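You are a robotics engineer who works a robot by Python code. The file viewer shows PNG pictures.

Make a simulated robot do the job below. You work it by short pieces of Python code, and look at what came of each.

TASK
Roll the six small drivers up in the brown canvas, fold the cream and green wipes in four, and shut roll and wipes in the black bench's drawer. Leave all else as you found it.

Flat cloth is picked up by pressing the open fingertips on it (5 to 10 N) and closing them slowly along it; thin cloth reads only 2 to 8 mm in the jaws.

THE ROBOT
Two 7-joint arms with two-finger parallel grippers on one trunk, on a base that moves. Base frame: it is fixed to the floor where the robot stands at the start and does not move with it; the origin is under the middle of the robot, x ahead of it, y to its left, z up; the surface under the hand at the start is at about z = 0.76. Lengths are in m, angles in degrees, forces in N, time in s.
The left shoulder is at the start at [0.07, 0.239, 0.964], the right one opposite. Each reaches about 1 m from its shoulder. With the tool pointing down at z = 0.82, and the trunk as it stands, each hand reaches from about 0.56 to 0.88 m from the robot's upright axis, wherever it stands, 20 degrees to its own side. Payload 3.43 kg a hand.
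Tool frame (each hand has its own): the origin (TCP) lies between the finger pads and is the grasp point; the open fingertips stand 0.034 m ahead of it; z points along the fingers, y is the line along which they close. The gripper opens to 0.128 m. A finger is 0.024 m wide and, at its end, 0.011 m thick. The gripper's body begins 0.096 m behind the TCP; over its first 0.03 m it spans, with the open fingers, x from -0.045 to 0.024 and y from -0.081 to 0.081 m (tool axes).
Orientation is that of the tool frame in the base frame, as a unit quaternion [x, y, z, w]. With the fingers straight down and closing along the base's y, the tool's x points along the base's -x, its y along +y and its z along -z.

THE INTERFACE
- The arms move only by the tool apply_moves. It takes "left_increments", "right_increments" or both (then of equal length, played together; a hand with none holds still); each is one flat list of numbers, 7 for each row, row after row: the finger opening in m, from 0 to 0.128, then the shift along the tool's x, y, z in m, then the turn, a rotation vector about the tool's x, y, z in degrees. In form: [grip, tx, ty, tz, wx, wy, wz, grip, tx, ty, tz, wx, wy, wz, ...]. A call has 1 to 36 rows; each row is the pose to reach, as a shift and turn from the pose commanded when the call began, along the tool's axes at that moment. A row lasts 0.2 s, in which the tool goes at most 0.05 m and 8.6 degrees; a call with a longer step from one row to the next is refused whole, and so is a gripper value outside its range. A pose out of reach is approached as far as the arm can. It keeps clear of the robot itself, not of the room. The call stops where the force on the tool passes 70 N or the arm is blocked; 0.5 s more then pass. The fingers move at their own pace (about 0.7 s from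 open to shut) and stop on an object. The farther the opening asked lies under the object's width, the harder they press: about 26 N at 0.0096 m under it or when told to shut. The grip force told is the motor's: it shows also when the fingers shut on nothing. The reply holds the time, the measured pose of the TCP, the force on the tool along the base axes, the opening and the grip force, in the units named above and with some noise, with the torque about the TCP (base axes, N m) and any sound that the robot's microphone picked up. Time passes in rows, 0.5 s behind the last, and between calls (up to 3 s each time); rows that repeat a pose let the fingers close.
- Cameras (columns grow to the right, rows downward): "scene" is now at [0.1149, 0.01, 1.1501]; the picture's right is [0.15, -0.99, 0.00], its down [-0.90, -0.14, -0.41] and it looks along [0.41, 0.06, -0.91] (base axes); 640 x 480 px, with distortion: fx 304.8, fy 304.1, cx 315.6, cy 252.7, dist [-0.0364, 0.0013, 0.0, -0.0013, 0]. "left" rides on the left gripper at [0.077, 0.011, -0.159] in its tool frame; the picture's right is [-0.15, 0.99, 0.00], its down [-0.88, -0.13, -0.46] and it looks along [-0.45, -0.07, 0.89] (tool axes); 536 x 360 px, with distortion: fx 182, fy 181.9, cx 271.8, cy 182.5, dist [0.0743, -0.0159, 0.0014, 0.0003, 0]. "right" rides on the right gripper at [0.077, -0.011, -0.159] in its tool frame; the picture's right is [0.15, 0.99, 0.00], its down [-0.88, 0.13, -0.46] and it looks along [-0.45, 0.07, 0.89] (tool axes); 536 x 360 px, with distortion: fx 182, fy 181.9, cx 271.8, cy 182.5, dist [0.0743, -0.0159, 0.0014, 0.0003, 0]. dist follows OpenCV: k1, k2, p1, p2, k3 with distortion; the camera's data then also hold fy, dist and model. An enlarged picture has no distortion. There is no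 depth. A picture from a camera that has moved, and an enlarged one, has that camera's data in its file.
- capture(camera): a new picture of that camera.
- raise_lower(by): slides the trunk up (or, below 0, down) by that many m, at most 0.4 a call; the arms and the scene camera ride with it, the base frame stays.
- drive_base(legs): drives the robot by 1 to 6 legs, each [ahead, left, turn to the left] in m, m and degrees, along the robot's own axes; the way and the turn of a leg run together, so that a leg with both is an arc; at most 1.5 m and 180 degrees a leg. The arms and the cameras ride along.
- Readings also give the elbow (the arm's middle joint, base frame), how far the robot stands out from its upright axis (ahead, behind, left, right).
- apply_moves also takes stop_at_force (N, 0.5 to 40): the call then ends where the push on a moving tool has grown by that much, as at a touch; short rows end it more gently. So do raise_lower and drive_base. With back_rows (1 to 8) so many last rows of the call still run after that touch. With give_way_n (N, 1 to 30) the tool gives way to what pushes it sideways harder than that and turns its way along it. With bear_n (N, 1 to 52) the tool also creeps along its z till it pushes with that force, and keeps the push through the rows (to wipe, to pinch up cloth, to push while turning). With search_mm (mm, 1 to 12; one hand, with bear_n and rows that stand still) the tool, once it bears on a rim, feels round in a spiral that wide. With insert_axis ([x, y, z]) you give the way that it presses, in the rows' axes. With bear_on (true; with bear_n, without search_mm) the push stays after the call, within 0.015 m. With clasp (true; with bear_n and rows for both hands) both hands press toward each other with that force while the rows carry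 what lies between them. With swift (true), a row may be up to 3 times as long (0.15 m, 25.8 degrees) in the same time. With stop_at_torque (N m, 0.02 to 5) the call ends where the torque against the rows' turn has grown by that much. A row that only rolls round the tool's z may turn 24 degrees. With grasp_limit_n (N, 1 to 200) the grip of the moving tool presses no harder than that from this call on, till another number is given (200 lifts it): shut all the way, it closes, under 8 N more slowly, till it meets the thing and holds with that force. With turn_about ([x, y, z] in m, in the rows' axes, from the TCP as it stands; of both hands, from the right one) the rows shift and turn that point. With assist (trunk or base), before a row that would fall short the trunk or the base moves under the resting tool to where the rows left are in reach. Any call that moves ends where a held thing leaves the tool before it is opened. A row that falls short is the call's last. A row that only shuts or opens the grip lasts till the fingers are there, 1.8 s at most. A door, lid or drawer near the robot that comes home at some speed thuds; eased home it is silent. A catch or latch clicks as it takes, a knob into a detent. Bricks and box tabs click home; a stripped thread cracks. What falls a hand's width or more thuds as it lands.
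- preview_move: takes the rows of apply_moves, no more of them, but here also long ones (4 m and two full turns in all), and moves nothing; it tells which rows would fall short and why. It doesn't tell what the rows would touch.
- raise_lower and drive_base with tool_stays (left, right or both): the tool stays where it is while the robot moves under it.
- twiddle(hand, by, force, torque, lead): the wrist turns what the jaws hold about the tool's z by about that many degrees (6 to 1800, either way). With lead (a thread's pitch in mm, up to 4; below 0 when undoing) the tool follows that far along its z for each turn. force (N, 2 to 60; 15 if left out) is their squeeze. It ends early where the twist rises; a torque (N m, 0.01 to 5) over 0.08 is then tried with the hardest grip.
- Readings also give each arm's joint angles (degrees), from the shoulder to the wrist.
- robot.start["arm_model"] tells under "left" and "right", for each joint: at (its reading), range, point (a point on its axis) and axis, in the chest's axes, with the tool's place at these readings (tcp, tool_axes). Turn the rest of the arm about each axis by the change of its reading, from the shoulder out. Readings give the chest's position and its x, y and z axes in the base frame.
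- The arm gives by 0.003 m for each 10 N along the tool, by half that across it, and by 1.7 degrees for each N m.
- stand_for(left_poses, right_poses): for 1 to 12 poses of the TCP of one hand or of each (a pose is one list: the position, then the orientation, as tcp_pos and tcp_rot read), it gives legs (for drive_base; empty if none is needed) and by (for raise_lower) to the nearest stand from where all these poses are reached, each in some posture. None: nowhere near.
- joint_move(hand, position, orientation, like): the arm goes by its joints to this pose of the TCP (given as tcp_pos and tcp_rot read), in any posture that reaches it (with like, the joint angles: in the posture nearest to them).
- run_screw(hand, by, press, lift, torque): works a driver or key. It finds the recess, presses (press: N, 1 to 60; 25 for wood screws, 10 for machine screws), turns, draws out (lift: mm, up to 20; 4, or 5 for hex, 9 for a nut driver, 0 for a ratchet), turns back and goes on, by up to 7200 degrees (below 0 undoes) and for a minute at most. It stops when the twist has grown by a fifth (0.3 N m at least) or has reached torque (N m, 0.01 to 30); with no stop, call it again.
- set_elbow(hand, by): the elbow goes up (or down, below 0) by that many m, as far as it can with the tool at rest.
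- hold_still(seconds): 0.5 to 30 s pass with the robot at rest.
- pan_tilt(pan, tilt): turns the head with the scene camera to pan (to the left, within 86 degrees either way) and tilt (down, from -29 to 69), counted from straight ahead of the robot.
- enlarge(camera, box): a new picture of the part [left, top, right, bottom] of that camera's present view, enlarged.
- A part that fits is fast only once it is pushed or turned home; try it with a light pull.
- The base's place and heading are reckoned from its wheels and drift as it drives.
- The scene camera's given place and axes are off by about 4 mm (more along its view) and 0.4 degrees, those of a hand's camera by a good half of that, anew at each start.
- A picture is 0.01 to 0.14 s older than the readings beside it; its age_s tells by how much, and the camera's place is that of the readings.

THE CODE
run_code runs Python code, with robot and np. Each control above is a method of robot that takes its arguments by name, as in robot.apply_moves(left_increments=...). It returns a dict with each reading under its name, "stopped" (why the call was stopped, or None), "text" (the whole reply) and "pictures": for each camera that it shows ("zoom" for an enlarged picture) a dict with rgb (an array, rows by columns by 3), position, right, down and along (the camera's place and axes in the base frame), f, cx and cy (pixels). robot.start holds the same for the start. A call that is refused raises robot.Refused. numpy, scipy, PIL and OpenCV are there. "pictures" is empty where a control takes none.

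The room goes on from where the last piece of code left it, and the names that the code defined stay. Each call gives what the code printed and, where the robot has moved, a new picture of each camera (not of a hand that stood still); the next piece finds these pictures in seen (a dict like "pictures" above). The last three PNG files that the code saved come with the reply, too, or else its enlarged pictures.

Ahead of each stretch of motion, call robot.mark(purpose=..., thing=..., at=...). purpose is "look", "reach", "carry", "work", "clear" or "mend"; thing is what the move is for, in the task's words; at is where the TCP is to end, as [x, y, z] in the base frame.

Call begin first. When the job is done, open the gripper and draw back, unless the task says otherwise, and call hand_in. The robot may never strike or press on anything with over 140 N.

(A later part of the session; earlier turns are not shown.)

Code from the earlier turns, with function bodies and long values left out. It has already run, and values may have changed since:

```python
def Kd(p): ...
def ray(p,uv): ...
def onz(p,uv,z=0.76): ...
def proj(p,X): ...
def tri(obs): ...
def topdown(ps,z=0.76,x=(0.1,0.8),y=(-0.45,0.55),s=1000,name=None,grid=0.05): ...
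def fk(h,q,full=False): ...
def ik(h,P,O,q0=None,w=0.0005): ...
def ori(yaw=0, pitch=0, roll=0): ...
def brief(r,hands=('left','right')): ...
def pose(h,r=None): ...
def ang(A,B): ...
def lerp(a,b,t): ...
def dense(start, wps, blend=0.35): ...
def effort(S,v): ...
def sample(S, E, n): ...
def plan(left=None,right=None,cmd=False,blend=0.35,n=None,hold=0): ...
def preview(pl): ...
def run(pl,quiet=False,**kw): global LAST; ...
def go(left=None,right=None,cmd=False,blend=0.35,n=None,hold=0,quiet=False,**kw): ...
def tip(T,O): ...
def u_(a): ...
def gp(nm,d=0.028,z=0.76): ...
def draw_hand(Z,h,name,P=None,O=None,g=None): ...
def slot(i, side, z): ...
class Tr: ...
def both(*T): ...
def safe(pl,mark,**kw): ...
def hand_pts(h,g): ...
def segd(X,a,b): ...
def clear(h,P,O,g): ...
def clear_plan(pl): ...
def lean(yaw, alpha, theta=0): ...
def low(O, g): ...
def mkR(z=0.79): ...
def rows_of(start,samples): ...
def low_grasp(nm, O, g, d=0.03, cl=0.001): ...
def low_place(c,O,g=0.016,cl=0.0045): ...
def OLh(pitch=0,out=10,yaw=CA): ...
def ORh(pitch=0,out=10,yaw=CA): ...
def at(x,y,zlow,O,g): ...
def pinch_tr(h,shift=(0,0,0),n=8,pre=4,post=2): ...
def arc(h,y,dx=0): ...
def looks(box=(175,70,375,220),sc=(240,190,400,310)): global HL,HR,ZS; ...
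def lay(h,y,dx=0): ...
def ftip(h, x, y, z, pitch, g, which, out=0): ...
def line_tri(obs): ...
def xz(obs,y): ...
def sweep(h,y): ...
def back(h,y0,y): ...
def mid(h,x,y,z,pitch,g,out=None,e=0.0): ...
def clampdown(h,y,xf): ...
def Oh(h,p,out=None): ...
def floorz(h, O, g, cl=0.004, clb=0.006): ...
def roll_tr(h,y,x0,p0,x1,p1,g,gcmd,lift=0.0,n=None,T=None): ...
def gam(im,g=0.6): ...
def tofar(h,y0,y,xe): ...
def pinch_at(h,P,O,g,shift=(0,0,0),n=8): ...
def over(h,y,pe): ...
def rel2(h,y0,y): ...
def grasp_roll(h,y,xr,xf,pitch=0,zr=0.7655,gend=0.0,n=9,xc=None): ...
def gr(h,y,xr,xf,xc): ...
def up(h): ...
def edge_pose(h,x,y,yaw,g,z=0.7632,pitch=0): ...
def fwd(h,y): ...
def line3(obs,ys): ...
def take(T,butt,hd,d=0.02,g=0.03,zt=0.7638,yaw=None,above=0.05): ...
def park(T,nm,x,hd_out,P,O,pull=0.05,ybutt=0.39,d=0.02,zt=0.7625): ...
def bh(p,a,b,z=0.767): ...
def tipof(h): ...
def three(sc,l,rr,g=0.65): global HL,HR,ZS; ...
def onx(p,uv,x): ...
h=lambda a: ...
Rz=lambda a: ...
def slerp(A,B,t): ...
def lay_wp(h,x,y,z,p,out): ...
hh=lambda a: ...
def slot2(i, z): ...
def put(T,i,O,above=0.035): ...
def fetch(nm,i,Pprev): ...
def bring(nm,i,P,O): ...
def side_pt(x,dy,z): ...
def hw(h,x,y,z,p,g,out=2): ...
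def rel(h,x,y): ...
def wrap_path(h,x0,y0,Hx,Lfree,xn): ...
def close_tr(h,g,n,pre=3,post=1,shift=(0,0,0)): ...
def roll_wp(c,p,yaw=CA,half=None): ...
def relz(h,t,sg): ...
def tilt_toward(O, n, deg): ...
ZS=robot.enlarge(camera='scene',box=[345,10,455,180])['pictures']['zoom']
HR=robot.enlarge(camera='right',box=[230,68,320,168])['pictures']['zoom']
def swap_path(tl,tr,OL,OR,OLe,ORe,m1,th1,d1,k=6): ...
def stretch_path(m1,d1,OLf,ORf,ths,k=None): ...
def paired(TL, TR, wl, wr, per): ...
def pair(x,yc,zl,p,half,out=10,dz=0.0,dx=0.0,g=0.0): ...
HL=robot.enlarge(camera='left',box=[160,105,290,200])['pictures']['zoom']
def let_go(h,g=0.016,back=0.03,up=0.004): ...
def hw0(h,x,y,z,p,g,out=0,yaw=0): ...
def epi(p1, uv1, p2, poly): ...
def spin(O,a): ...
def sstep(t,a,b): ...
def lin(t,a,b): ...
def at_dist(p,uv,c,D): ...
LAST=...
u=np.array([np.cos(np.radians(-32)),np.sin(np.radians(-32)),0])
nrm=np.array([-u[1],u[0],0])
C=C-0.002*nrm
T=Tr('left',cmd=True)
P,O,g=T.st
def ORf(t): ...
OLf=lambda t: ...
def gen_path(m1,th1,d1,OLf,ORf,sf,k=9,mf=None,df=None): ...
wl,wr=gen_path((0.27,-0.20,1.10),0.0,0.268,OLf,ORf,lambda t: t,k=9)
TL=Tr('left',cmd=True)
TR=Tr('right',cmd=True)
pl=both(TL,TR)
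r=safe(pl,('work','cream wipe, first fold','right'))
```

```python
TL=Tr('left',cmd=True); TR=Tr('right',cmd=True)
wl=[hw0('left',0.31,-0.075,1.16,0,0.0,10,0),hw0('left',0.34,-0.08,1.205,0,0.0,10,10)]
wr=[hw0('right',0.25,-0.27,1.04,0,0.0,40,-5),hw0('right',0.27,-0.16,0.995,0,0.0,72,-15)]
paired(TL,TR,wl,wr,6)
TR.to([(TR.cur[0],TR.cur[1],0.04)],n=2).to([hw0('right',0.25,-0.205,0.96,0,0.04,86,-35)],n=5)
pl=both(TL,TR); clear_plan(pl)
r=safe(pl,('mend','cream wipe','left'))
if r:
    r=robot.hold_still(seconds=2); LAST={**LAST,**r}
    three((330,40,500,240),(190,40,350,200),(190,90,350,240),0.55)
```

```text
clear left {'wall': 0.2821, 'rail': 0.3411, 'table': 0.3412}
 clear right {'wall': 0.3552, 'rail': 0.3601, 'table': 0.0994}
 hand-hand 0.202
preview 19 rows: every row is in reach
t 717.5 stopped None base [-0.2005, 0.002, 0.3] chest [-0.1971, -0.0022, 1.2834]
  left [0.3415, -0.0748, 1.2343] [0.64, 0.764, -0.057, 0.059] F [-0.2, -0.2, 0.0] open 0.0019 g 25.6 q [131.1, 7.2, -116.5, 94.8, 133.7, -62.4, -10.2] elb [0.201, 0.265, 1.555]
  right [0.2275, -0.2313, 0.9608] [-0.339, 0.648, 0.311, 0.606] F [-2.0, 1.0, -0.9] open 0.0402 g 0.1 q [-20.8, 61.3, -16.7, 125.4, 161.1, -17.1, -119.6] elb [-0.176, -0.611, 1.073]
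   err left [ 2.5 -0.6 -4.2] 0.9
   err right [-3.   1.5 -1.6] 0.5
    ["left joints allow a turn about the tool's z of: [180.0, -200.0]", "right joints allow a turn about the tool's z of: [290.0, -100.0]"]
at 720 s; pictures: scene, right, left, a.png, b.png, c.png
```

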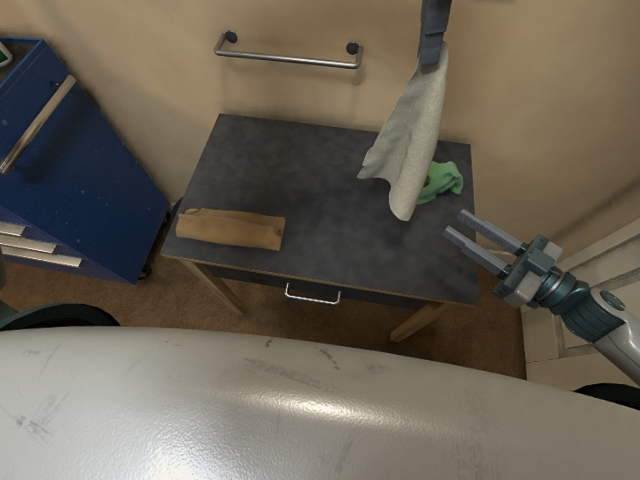

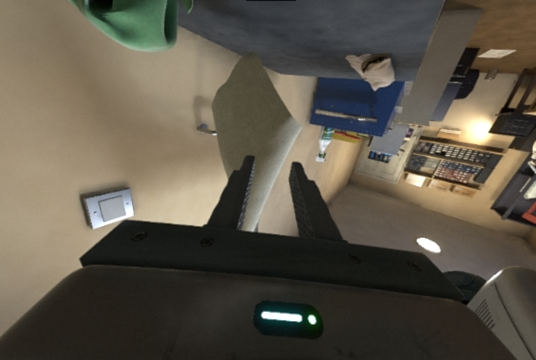

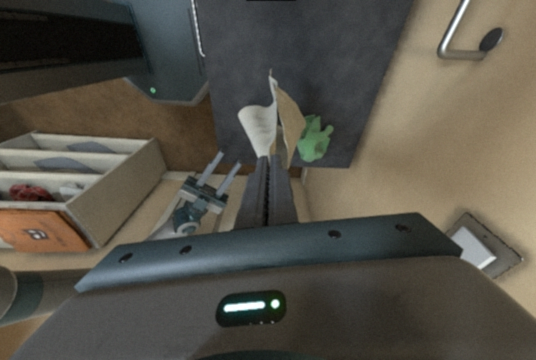

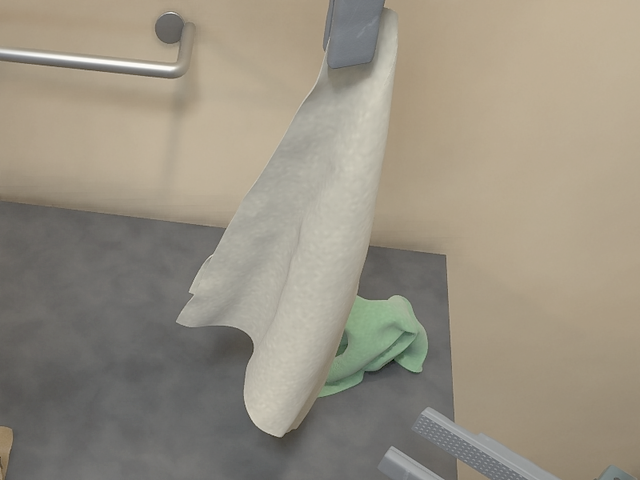

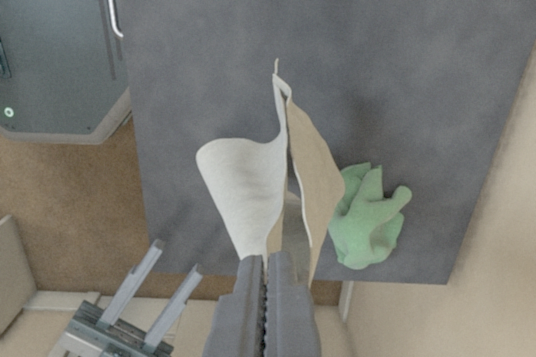

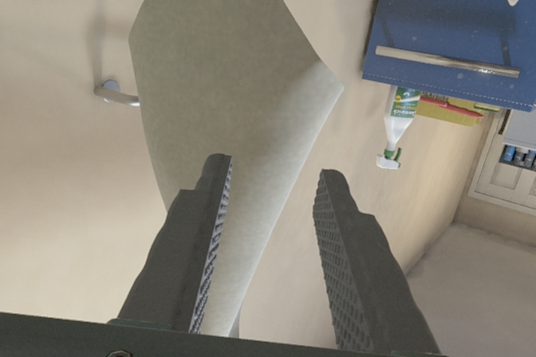

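```python
TL=Tr('left',cmd=True); TR=Tr('right',cmd=True)
wp=[]
for t in (0.25,0.5,0.75,1.0):
    O=OLh(0,10-58*t,10-105*t); wp.append((tip(np.array([0.34,-0.08,1.205])+t*np.array([0.03,0.03,0.0]),O),O,0.0))
print(wp[-1][1].round(2))
TL.to(wp,n=20)
TR.wait(6).to([hw0('right',0.30,-0.205,0.95,0,0.04,88,-18)],n=14)
pl=both(TL,TR); clear_plan(pl)
r=safe(pl,('mend','cream wipe','left'))
if r:
    r=robot.hold_still(seconds=1.5); LAST={**LAST,**r}
    three((320,30,490,230),(190,40,350,200),(190,70,350,230),0.55)
```

```text
[[ 0.67 -0.09  0.74]
 [-0.06 -1.   -0.06]
 [ 0.74  0.   -0.67]]
 clear left {'wall': 0.2768, 'rail': 0.3211, 'table': 0.4361}
 clear right {'wall': 0.3624, 'rail': 0.365, 'table': 0.0822}
 hand-hand 0.273
preview 20 rows: every row is in reach
t 727.6 stopped None base [-0.2004, 0.002, 0.3] chest [-0.197, -0.0025, 1.2835]
  left [0.3469, -0.0484, 1.2242] [0.914, -0.041, 0.403, 0.014] F [-1.2, 1.1, -0.1] open 0.0019 g 25.9 q [137.6, 3.3, -118.0, 125.2, 70.7, -64.6, -57.6] elb [0.17, 0.237, 1.59]
  right [0.2866, -0.2361, 0.95] [-0.424, 0.582, 0.404, 0.564] F [-1.0, 0.1, -0.8] open 0.0402 g 0.2 q [-0.7, 53.6, -20.2, 106.2, 142.2, -46.5, -97.4] elb [-0.101, -0.577, 1.02]
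   err left [ 2.1 -0.6 -3.6] 0.6
   err right [-2.9  1.2 -1.2] 0.6
    ["left joints allow a turn about the tool's z of: [130.0, -250.0]", "right joints allow a turn about the tool's z of: [280.0, -100.0]"]
at 729 s; pictures: scene, right, left, a.png, b.png, c.png
```

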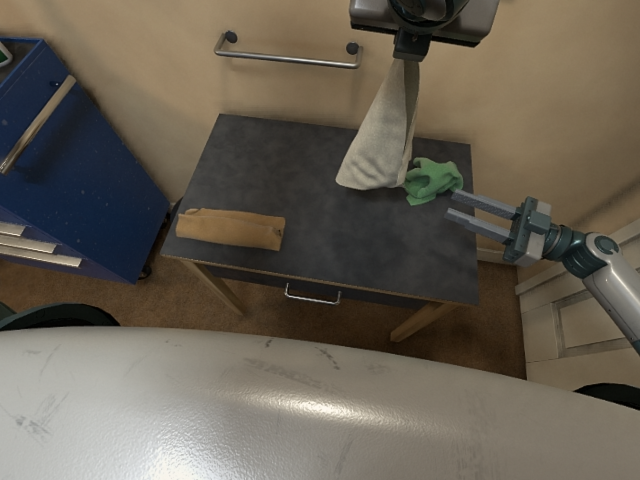

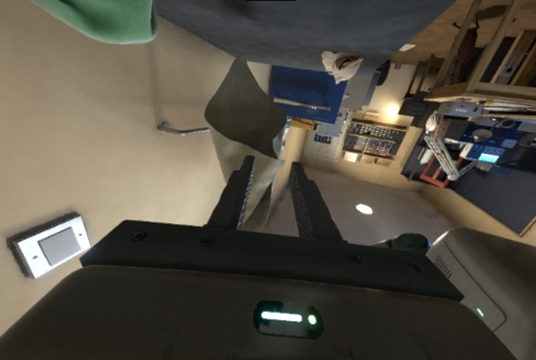

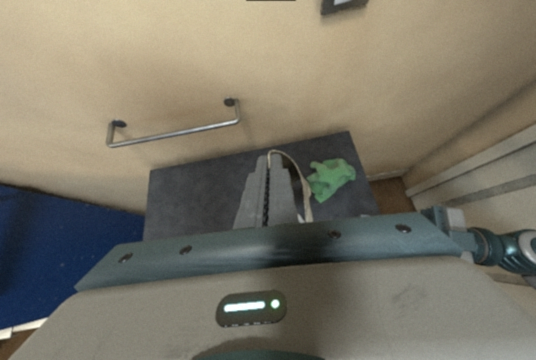

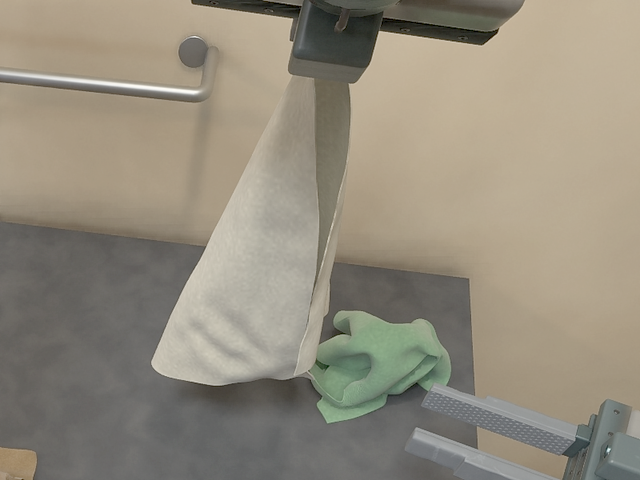

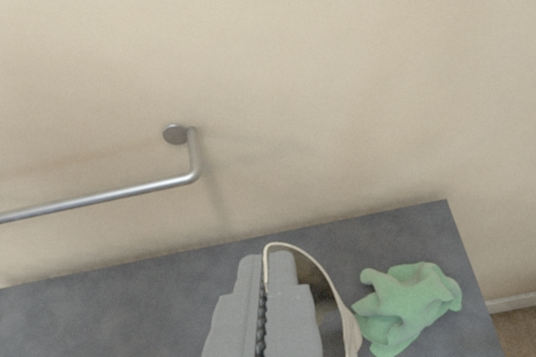

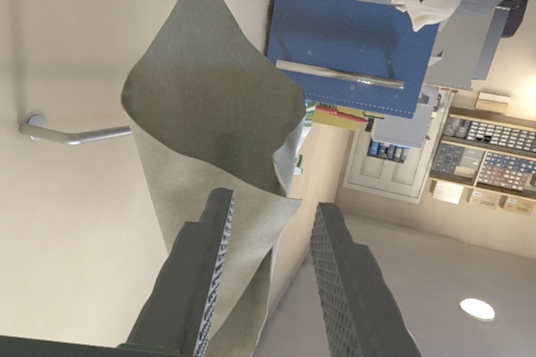

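```python
three((375,150,425,200),None,(255,120,305,190),0.5)
```

```text
at 729 s; pictures: a.png, c.png
```

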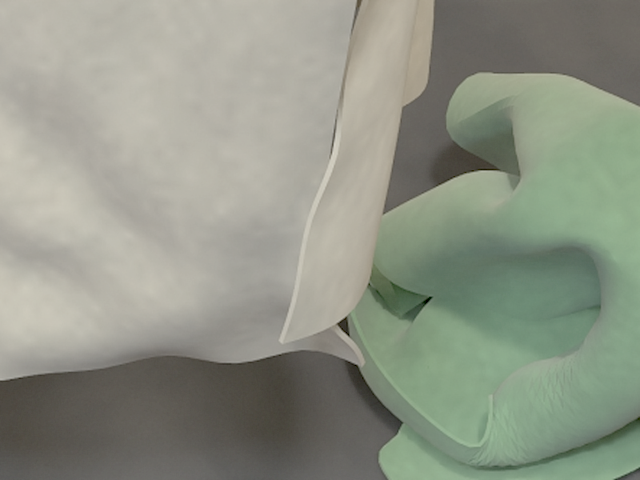

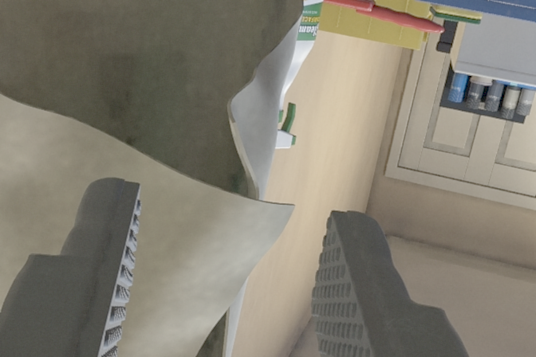

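```python
print('A',tri([(ZS,(362,364)),(HR,(230,103))]))
print('B',tri([(ZS,(282,343)),(HR,(294,205))]))
hA=[(362,364),(335,355),(305,349),(270,357),(230,364),(170,355),(100,366),(0,380)]
for uv in [(245,85),(262,60),(290,35),(302,10)]: print('hemA',uv,epi(HR,uv,ZS,hA))
eA=[(362,364),(360,352),(337,325)]
for uv in [(232,120),(242,160),(253,195)]: print('edgeA',uv,epi(HR,uv,ZS,eA))
hB=[(282,343),(310,337),(335,324),(355,305),(368,280),(378,230),(400,130)]
for uv in [(260,200),(220,188),(170,165),(120,140),(70,115)]: print('hemB',uv,epi(HR,uv,ZS,hB))
print(tipof('left'),tipof('right'))
```

```text
A (array([ 0.3274, -0.1169,  0.9398]), array([0.0021, 0.0021]))
B (array([ 0.3054, -0.0928,  0.9731]), array([0.001, 0.001]))
hemA (245, 85) [array([ 0.3287, -0.0919,  0.9368])]
hemA (262, 60) [array([ 0.33  , -0.0698,  0.9314])]
hemA (290, 35) [array([ 0.327 , -0.0467,  0.9243])]
hemA (302, 10) ('none', np.float64(18.5))
edgeA (232, 120) ('none', np.float64(10.2))
edgeA (242, 160) [array([ 0.3197, -0.114 ,  0.9556])]
edgeA (253, 195) [array([ 0.3161, -0.1062,  0.9683])]
hemB (260, 200) [array([ 0.3142, -0.1031,  0.9703])]
hemB (220, 188) [array([ 0.3264, -0.1102,  0.9674])]
hemB (170, 165) [array([ 0.3432, -0.114 ,  0.9628])]
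hemB (120, 140) [array([ 0.3603, -0.1168,  0.9578])]
hemB (70, 115) [array([ 0.3771, -0.12  ,  0.9527])]
[ 0.3728 -0.0499  1.2006] [ 0.2973 -0.2039  0.9486]
at 729 s; pictures: none, as the robot has not moved
```

```python
TR=Tr('right',cmd=True)
TR.to([hw0('right',0.327,-0.145,0.9465,0,0.032,88,0),hw0('right',0.328,-0.092,0.9465,0,0.032,88,0)+(0.35,)],n=8)
pl=both(TR)
r=safe(pl,('reach','cream wipe, second corner','right'))
print(tipof('right'))
three((375,150,425,200),None,(235,125,315,205),0.5)
```

```text
preview 8 rows: every row is in reach
t 731.4 stopped None base [-0.2004, 0.002, 0.3] chest [-0.1964, -0.0019, 1.2833]
  right [0.3258, -0.1253, 0.946] [0.51, -0.509, -0.487, -0.494] F [-0.4, -0.3, -1.0] open 0.0332 g 0.0 q [21.6, 41.4, -36.2, 94.8, 133.1, -59.8, -89.8] elb [0.018, -0.508, 0.983]
   err right [-2.2  0.7 -1.7] 0.6
    ["right joints allow a turn about the tool's z of: [280.0, -90.0]"]
[ 0.326  -0.0913  0.9447]
at 732 s; pictures: scene, right, a.png, c.png
```

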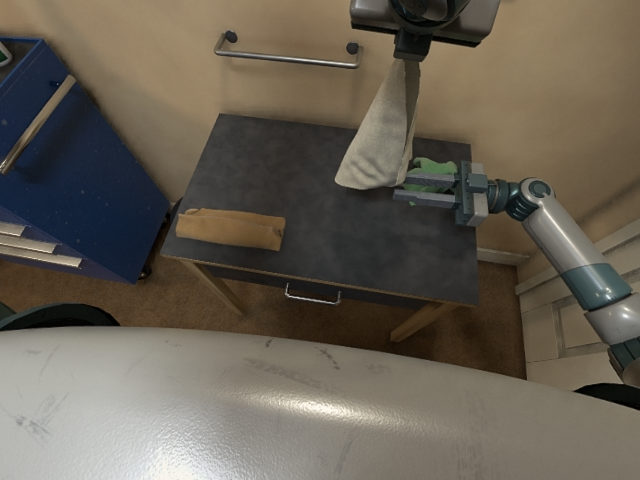

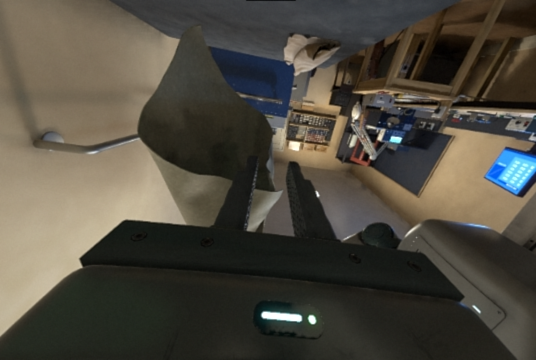

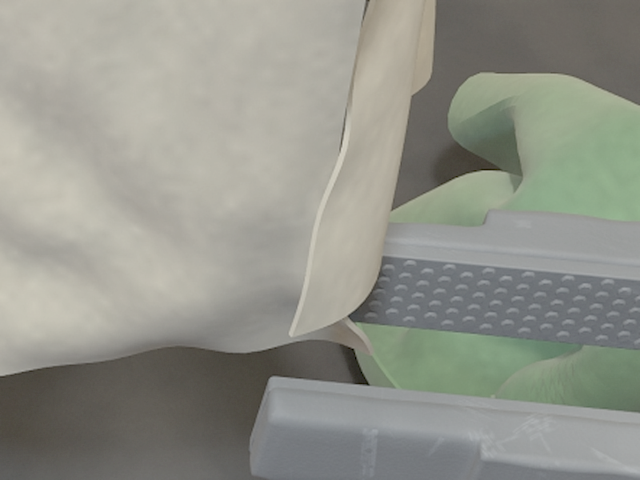

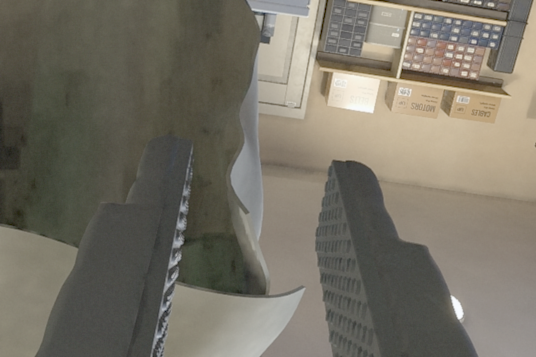

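```python
T=Tr('right',cmd=True); P,O,g=T.st
T.to([(P+np.array([0.002,0.001,0.0]),O,0.0)],n=3).wait(2)
robot.mark(purpose='reach',thing='cream wipe, second corner',at=[float(x) for x in P])
r=run(both(T),grasp_limit_n=200)
tl=tipof('left'); tr=tipof('right'); print(np.linalg.norm(tl-tr))
if 0.001<LAST['right_opening']<0.003 if 'right_opening' in LAST else True:
    OLf=lambda t: OLh(0,-48+58*lin(t,0,0.8),-95*(1-lin(t,0,0.8)))
    ORf=lambda t: ORh(0,88-78*t,0)
    wl,wr=gen_path((0.27,-0.21,1.10),0.0,0.268,OLf,ORf,lambda t: t,k=8,df=lambda t: t*t)
    TL=Tr('left',cmd=True); TR=Tr('right',cmd=True); paired(TL,TR,wl,wr,3)
    pl=both(TL,TR); clear_plan(pl)
    r=safe(pl,('work','cream wipe, first fold','right'))
    if r: three((330,80,640,330),None,None,0.6)
```

```text
t 737.8 stopped None base [-0.2004, 0.002, 0.3] chest [-0.1964, -0.002, 1.2833]
  right [0.3275, -0.1243, 0.9457] [-0.508, 0.509, 0.489, 0.494] F [-0.3, -0.4, -0.6] open 0.0022 g 5.1 q [21.8, 41.1, -36.2, 94.5, 133.2, -59.9, -89.7] elb [0.02, -0.506, 0.982]
   err right [-2.5  0.7 -2. ] 0.4
    ["right joints allow a turn about the tool's z of: [280.0, -90.0]"]
0.2631901732684054
 clear left {'wall': 0.3089, 'rail': 0.3212, 'table': 0.3379}
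 clear right {'wall': 0.2947, 'rail': 0.2972, 'table': 0.0817}
 hand-hand 0.234
preview 21 rows: every row is in reach
t 742.6 stopped None base [-0.2005, 0.002, 0.3] chest [-0.1959, -0.0025, 1.2834]
  left [0.2722, -0.0699, 1.1302] [0.704, 0.705, -0.061, 0.054] F [0.4, 0.0, -0.1] open 0.0019 g 25.7 q [128.1, 6.1, -120.8, 111.7, 123.5, -47.4, -6.0] elb [0.216, 0.258, 1.535]
  right [0.2661, -0.3477, 1.1323] [0.705, -0.704, -0.059, -0.064] F [0.9, 0.9, 1.9] open 0.0022 g 5.4 q [66.7, 66.0, -45.6, 124.0, 100.4, -105.6, -32.6] elb [0.06, -0.621, 1.227]
   err left [ 2.2  0.2 -3.3] 0.9
   err right [-3.9  2.2 -1.2] 0.4
    ["left joints allow a turn about the tool's z of: [180.0, -210.0]", "right joints allow a turn about the tool's z of: [200.0, -140.0]"]
at 743 s; pictures: scene, right, left, a.png
```

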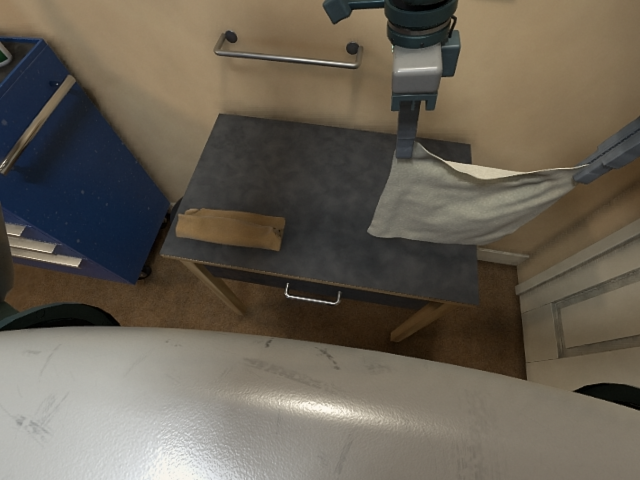

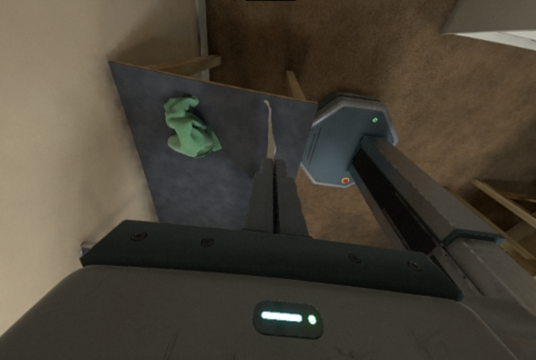

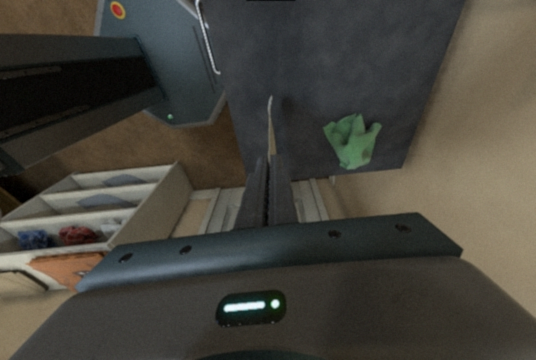

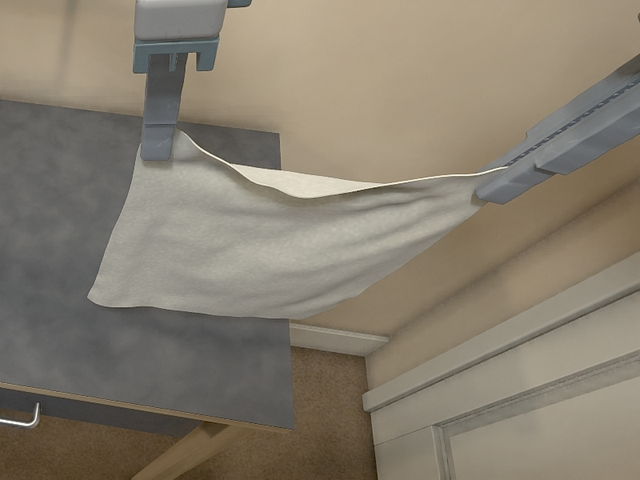

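```python
three((350,130,600,290),(235,80,315,170),(230,80,310,170),0.55)
print(tipof('left'),tipof('right'))
```

```text
[ 0.2719 -0.0754  1.0967] [ 0.2663 -0.3418  1.0988]
at 745 s; pictures: a.png, b.png, c.png
```

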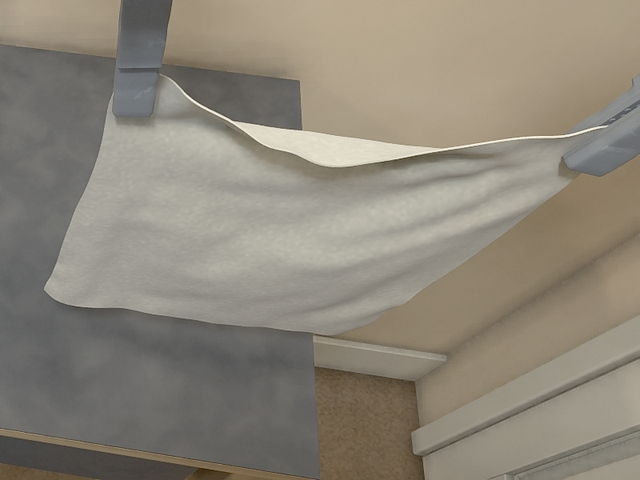

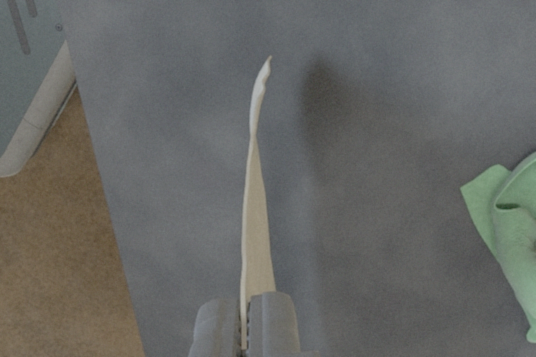

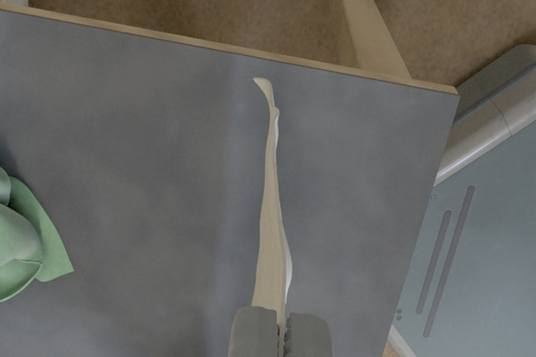

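```python
print('L',tri([(ZS,(44,288)),(HL,(270,55))]))
for uv in [(253,79),(268,81)]: print('R',epi(HR,uv,ZS,[(250,327),(335,334),(378,319),(410,302)]))
print('edge',onz(HR,[(20,13),(250,56),(458,95),(385,357)],0.76).round(4))
def lay_path(yc,half,dx=0.0,upto=None):
    W=[(0.152,1.05,-22),(0.16,1.028,-22),(0.225+dx*0.4,1.005,-17),(0.30+dx*0.8,0.972,-11),(0.368+dx,0.93,-5),(0.425+dx,0.886,0)]
    return W
YC=-0.2245; HF=0.137
W=[(0.20,1.085,-12)]+lay_path(YC,HF,-0.016)
wl=[];wr=[]
for x,z,p in W:
    a,b=pair(x,YC-0.015*(x-0.16),z,p,HF,10,-0.001,0.002); wl.append(a); wr.append(b)
TL=Tr('left',cmd=True); TR=Tr('right',cmd=True); paired(TL,TR,wl,wr,4)
pl=both(TL,TR); clear_plan(pl); preview(pl)
```

```text
L (array([ 0.288 , -0.0592,  0.8239]), array([0.002, 0.002]))
R [array([ 0.2895, -0.3416,  0.8092])]
R [array([ 0.2797, -0.364 ,  0.9039]), array([ 0.2798, -0.363 ,  0.8995]), array([ 0.2798, -0.362 ,  0.8952]), array([ 0.2798, -0.361 ,  0.8908]), array([ 0.2799, -0.3599,  0.8864]), array([ 0.2799, -0.3589,  0.882 ]), array([ 0.28  , -0.3577,  0.8767]), array([ 0.28  , -0.3567,  0.8728]), array([ 0.2801, -0.3532,  0.8577]), array([ 0.2802, -0.3521,  0.8528]), array([ 0.2802, -0.3509,  0.8479]), array([ 0.2802, -0.35  ,  0.844 ]), array([ 0.2803, -0.3491,  0.8401]), array([ 0.2803, -0.348 ,  0.8353]), array([ 0.2804, -0.3462,  0.8275])]
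edge [[ 0.4409 -0.3462  0.76  ]
 [ 0.2945 -0.3435  0.76  ]
 [ 0.1562 -0.341   0.76  ]
 [ 0.1555 -0.1336  0.76  ]]
 clear left {'wall': 0.215, 'rail': 0.1499, 'table': 0.1239}
 clear right {'wall': 0.213, 'rail': 0.3804, 'table': 0.1229}
 hand-hand 0.235
preview 28 rows: every row is in reach
at 745 s; pictures: scene
```

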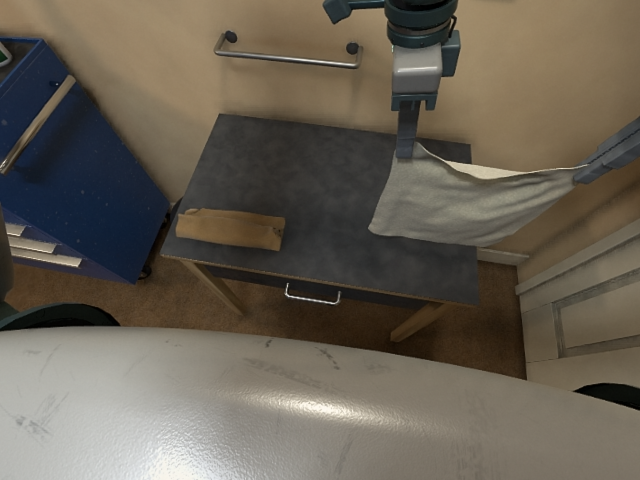

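```python
YC=-0.2205
wl=[];wr=[]
for x,z,p in W:
    a,b=pair(x,YC-0.017*(x-0.16),z,p,HF,10,0.003,0.002); wl.append(a); wr.append(b)
TL=Tr('left',cmd=True); TR=Tr('right',cmd=True); paired(TL,TR,wl,wr,4)
pl=both(TL,TR)
r=safe(pl,('work','cream wipe, first fold','right'))
three((340,170,540,320),(130,60,330,260),(200,40,420,260),0.6)
print(tipof('left'),tipof('right'))
```

```text
preview 28 rows: every row is in reach
t 751.0 stopped None base [-0.2005, 0.002, 0.3] chest [-0.1949, -0.0026, 1.2835]
  left [0.4092, -0.0796, 0.9152] [0.705, 0.704, -0.064, 0.057] F [-0.2, -1.7, 0.1] open 0.0019 g 25.8 q [98.4, 1.9, -125.4, 82.9, 109.1, -47.6, -19.0] elb [0.296, 0.229, 1.328]
  right [0.4086, -0.367, 0.922] [0.705, -0.704, -0.059, -0.061] F [0.2, 2.2, 2.3] open 0.0022 g 5.1 q [54.7, 53.6, -56.4, 94.4, 77.9, -89.4, -55.8] elb [0.107, -0.567, 1.139]
   err left [ 0.2  2.2 -4.3] 0.6
   err right [-2.4  0.6 -0.5] 0.3
    ["left joints allow a turn about the tool's z of: [150.0, -210.0]", "right joints allow a turn about the tool's z of: [240.0, -110.0]"]
[ 0.4089 -0.0854  0.8817] [ 0.4087 -0.3613  0.8885]
at 751 s; pictures: scene, right, left, a.png, b.png, c.png
```

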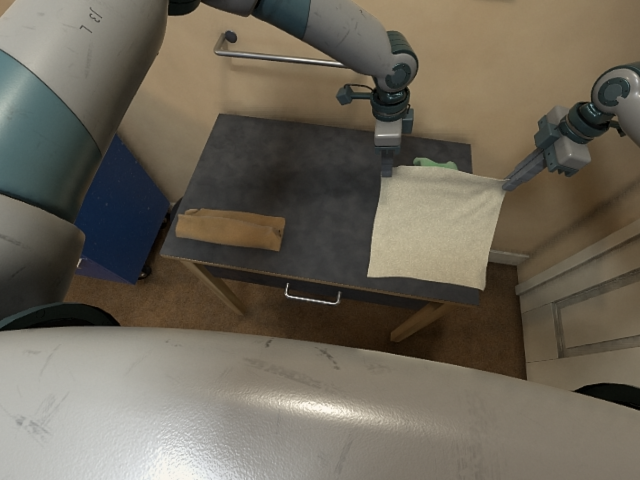

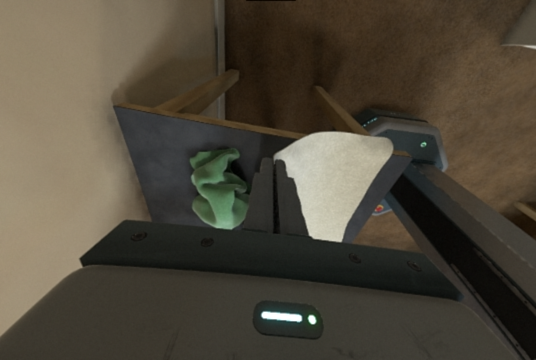

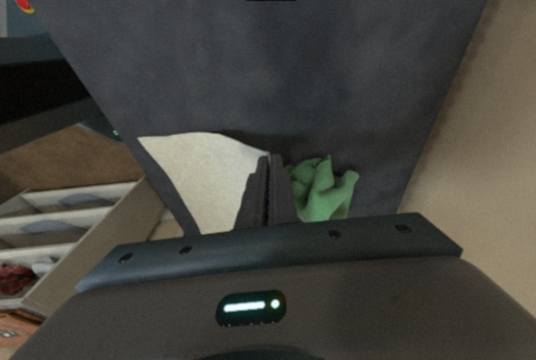

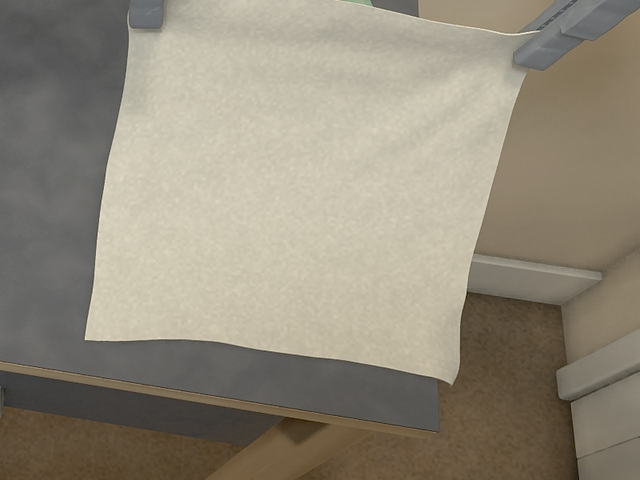

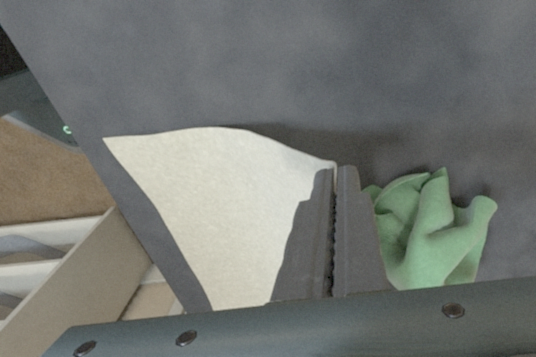

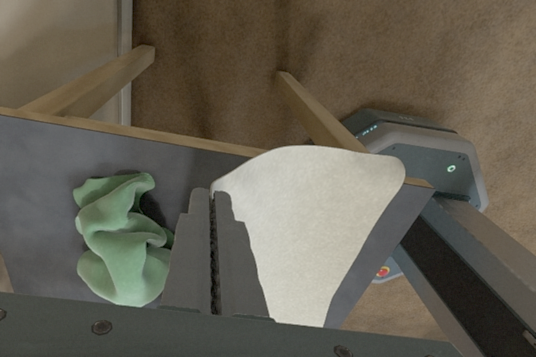

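```python
print('BL scene',onz(ZS,[(85,340),(200,340),(300,356),(400,370),(437,378)],0.762).round(4)); print('BL left',onz(HL,[(103,138),(180,128),(230,128)],0.762).round(4))
print('bench scene',onz(ZS,[(438,385),(438,431)],0.76).round(4))
print('bench right',onz(HR,[(20,119),(245,158),(410,184),(434,187)],0.76).round(4))
print('cloth edge right cam',onz(HR,[(405,182),(385,213),(355,262),(325,325)],0.762).round(4))
for s in [(452,385),(458,372)]:
    for u_v in [(403,165),(398,158),(406,175)]: print(s,u_v,tri([(ZS,s),(HR,u_v)]))
side=[(452,385),(459,372),(460,320),(467,280),(478,230),(495,160),(513,105),(527,72)]
for uv in [(375,153),(340,148),(300,146),(270,150),(250,160)]: print(uv,epi(HR,uv,ZS,side))
three((460,255,510,310),None,(320,115,410,175),0.6)
```

```text
BL scene [[ 0.1865 -0.0778  0.762 ]
 [ 0.2006 -0.1676  0.762 ]
 [ 0.1993 -0.2456  0.762 ]
 [ 0.1998 -0.3225  0.762 ]
 [ 0.1976 -0.3505  0.762 ]]
BL left [[ 0.1896 -0.0718  0.762 ]
 [ 0.2643 -0.0734  0.762 ]
 [ 0.3095 -0.0804  0.762 ]]
bench scene [[ 0.1927 -0.3519  0.76  ]
 [ 0.1556 -0.3496  0.76  ]]
bench right [[ 0.6022 -0.3485  0.76  ]
 [ 0.3711 -0.3437  0.76  ]
 [ 0.1857 -0.3427  0.76  ]
 [ 0.1581 -0.3435  0.76  ]]
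cloth edge right cam [[ 0.1938 -0.3449  0.762 ]
 [ 0.1954 -0.3037  0.762 ]
 [ 0.1965 -0.2249  0.762 ]
 [ 0.1852 -0.0894  0.762 ]]
(452, 385) (403, 165) (array([ 0.1984, -0.3628,  0.7544]), array([0.0033, 0.0033]))
(452, 385) (398, 158) (array([ 0.2019, -0.3669,  0.746 ]), array([0.0035, 0.0035]))
(452, 385) (406, 175) (array([ 0.1953, -0.3568,  0.764 ]), array([0.0044, 0.0044]))
(458, 372) (403, 165) (array([ 0.2056, -0.3648,  0.7631]), array([0.0018, 0.0018]))
(458, 372) (398, 158) (array([ 0.2091, -0.3688,  0.7551]), array([0.0021, 0.0021]))
(458, 372) (406, 175) (array([ 0.2025, -0.359 ,  0.7723]), array([0.003, 0.003]))
(375, 153) [array([ 0.2408, -0.3709,  0.7617])]
(340, 148) [array([ 0.2841, -0.3746,  0.7747])]
(300, 146) [array([ 0.3303, -0.3777,  0.7963])]
(270, 150) [array([ 0.3612, -0.3778,  0.8182])]
(250, 160) [array([ 0.3799, -0.376 ,  0.8413])]
at 751 s; pictures: a.png, c.png
```

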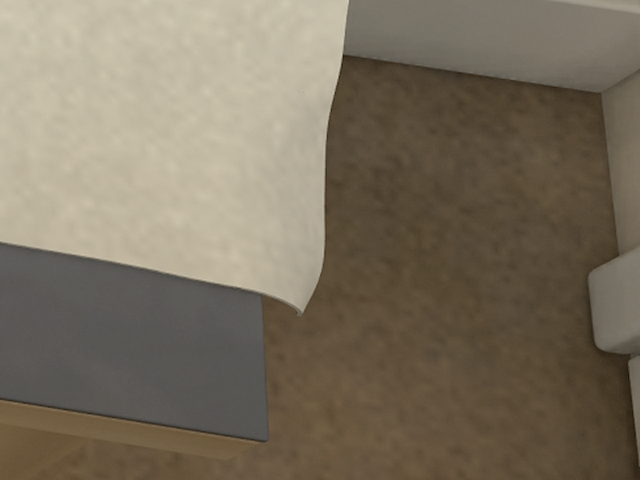

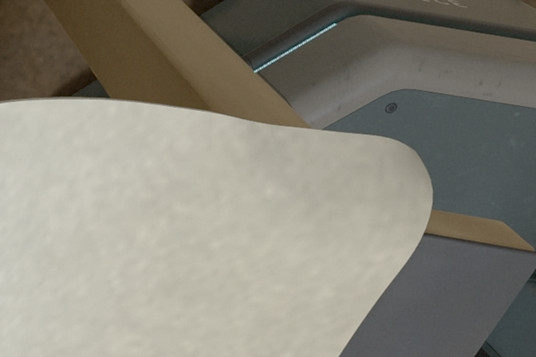

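```python
FB=[(0.385,0.893,2),(0.35,0.89,10),(0.307,0.872,22),(0.264,0.84,35),(0.232,0.805,46),(0.219,0.78,50)]
wl=[];wr=[]
for i,(x,z,p) in enumerate(FB):
    t=(i+1)/len(FB)
    a,b=pair(x-0.003*t,-0.2235,z+0.002,p,HF,10,-0.001,0.002+0.006*t); wl.append(a); wr.append(b)
TL=Tr('left',cmd=True); TR=Tr('right',cmd=True); paired(TL,TR,wl,wr,3)
pl=both(TL,TR); clear_plan(pl)
r=safe(pl,('work','cream wipe, first fold','right'))
three((340,190,540,340),(150,60,390,240),(150,60,390,240),0.6)
print(tipof('left'),tipof('right'))
```

```text
clear left {'wall': 0.2171, 'rail': 0.1507, 'table': 0.0122}
 clear right {'wall': 0.215, 'rail': 0.3781, 'table': 0.0112}
 hand-hand 0.24
preview 18 rows: every row is in reach
t 755.3 stopped None base [-0.2005, 0.002, 0.3] chest [-0.1976, -0.0028, 1.2831]
  left [0.1901, -0.0777, 0.8013] [0.667, 0.614, 0.241, 0.347] F [-2.2, -1.8, 1.1] open 0.0019 g 26.0 q [64.4, -5.4, -133.4, 118.8, 7.8, -105.0, 48.0] elb [0.242, 0.177, 1.08]
  right [0.1968, -0.3653, 0.801] [0.664, -0.612, 0.244, -0.353] F [-1.3, 2.4, 1.5] open 0.0022 g 4.6 q [-6.1, 74.5, -55.2, 128.9, -30.9, -42.4, 10.7] elb [-0.125, -0.645, 1.142]
   err left [-0.3  2.9 -2.2] 0.8
   err right [-1.6  1.1 -1.5] 0.3
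    ["left joints allow a turn about the tool's z of: [240.0, -220.0]", "right joints allow a turn about the tool's z of: [300.0, -200.0]"]
[ 0.2155 -0.0834  0.7794] [ 0.2225 -0.3595  0.7795]
at 755 s; pictures: scene, right, left, a.png, b.png, c.png
```

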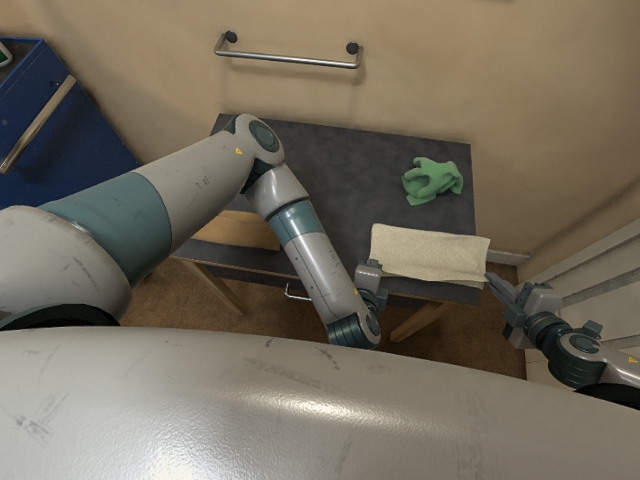

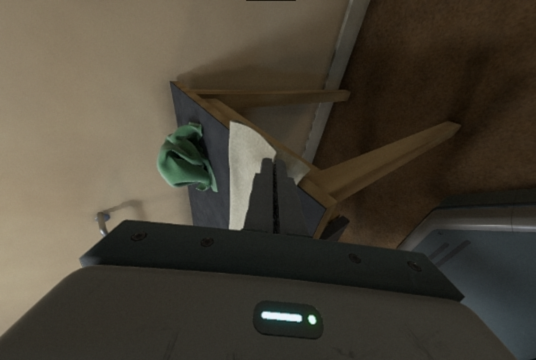

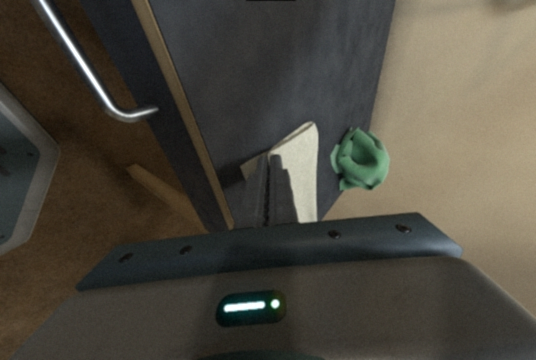

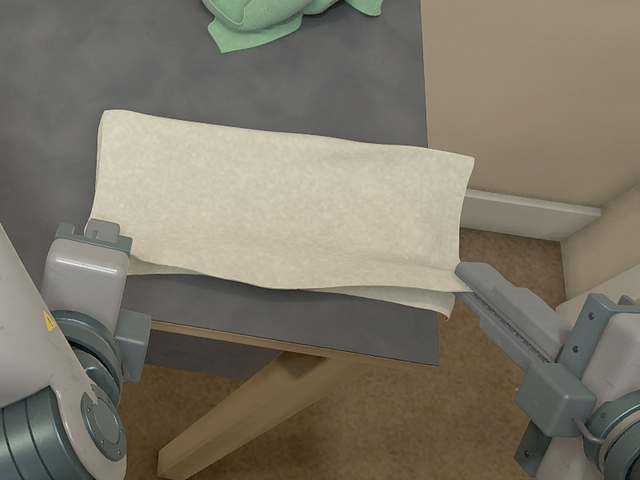

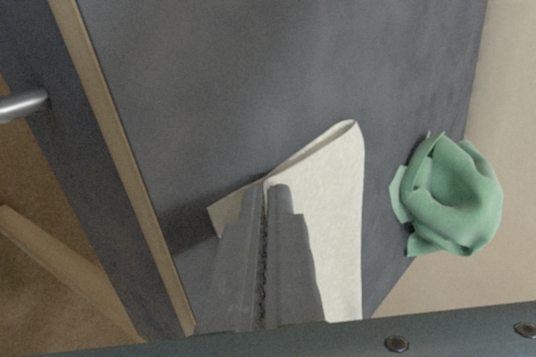

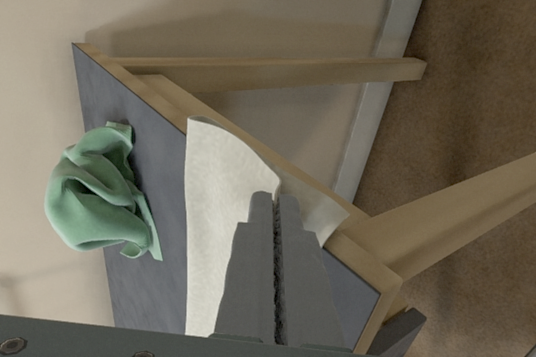

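```python
TL=let_go('left',back=0.028); TR=let_go('right',back=0.028)
TL.to([hw0('left',0.185,-0.06,0.84,38,0.016,10,0),hw0('left',0.21,0.15,0.95,20,0.03,15,0),hw0('left',0.20,0.47,0.97,20,0.04,15,0)])
TR.to([hw0('right',0.165,-0.385,0.785,62,0.05,4,0)],n=4)
pl=both(TL,TR); clear_plan(pl)
r=safe(pl,('clear','cream wipe','left'))
three((340,190,540,340),None,(200,80,360,220),0.6)
print(tipof('left'),tipof('right'))
```

```text
clear left {'wall': 0.4578, 'rail': 0.3838, 'table': 0.0107}
 clear right {'wall': 0.4503, 'rail': 0.5557, 'table': -0.0072}
 hand-hand 0.24
preview 20 rows: left hand would fall short: row 9, 10, 11, 12, 13, 14, 15, 16, 17, 18, 19, 20 (row 9: joint 4 at its end (1 is at the shoulder); short by 0.011 m and 1.0 degrees; another posture of the arm reaches the last pose; with assist the robot looks for a place from which the rows are in reach)
NOT RUN
[ 0.2155 -0.0834  0.7794] [ 0.2225 -0.3595  0.7795]
at 755 s; pictures: scene, a.png, c.png
```

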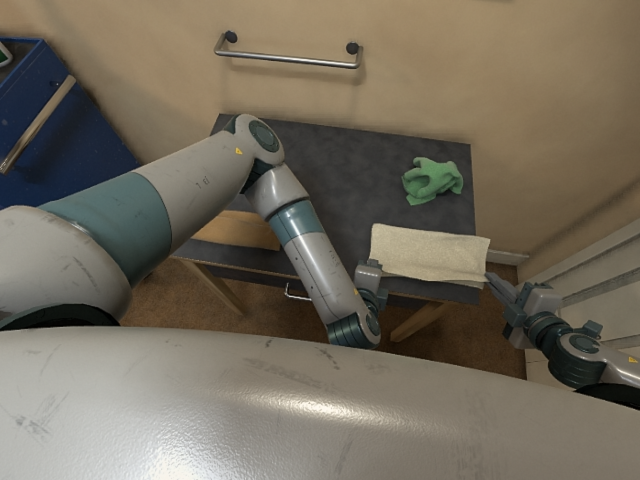

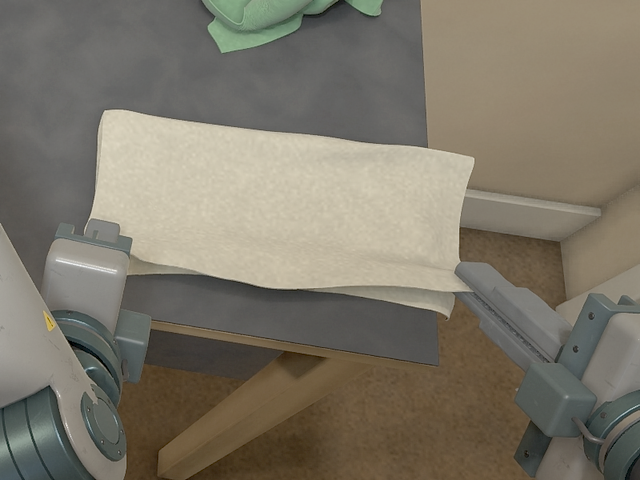

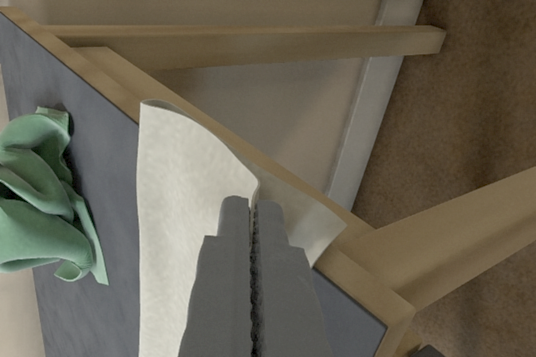

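```python
TL=let_go('left',back=0.028); TR=let_go('right',back=0.028)
TL.to([hw0('left',0.20,-0.075,0.83,28,0.016,10,0),hw0('left',0.29,0.12,0.90,5,0.03,12,0),hw0('left',0.28,0.50,0.95,5,0.04,15,0)])
TR.to([hw0('right',0.165,-0.385,0.785,62,0.05,4,0)],n=4)
pl=both(TL,TR)
r=safe(pl,('clear','cream wipe','left'))
three((340,190,540,340),None,(200,80,360,220),0.6)
print(tipof('left'),tipof('right'))
```

```text
preview 22 rows: every row is in reach
t 761.2 stopped None base [-0.2005, 0.002, 0.3] chest [-0.1986, 0.0003, 1.2841]
  left [0.2767, 0.5098, 0.9837] [0.704, 0.698, -0.061, 0.117] F [-0.3, -0.1, 0.1] open 0.0389 g 0.1 q [103.3, 84.3, -116.0, 106.9, 100.0, -68.1, -71.8] elb [-0.059, 0.663, 1.287]
  right [0.1329, -0.386, 0.7987] [0.617, -0.592, 0.347, -0.387] F [-1.8, 1.1, 1.6] open 0.05 g 0.1 q [-19.9, 72.4, -56.9, 126.0, -63.7, -56.9, 29.0] elb [-0.165, -0.639, 1.132]
   err left [-0.4  1.   1. ] 0.7
   err right [-2.2  1.4 -2.2] 0.6
    ["left joints allow a turn about the tool's z of: [100.0, -240.0]", "right joints allow a turn about the tool's z of: [310.0, -200.0]"]
[0.2793 0.5013 0.9509] [ 0.163  -0.3837  0.783 ]
at 761 s; pictures: scene, right, left, a.png, c.png
```

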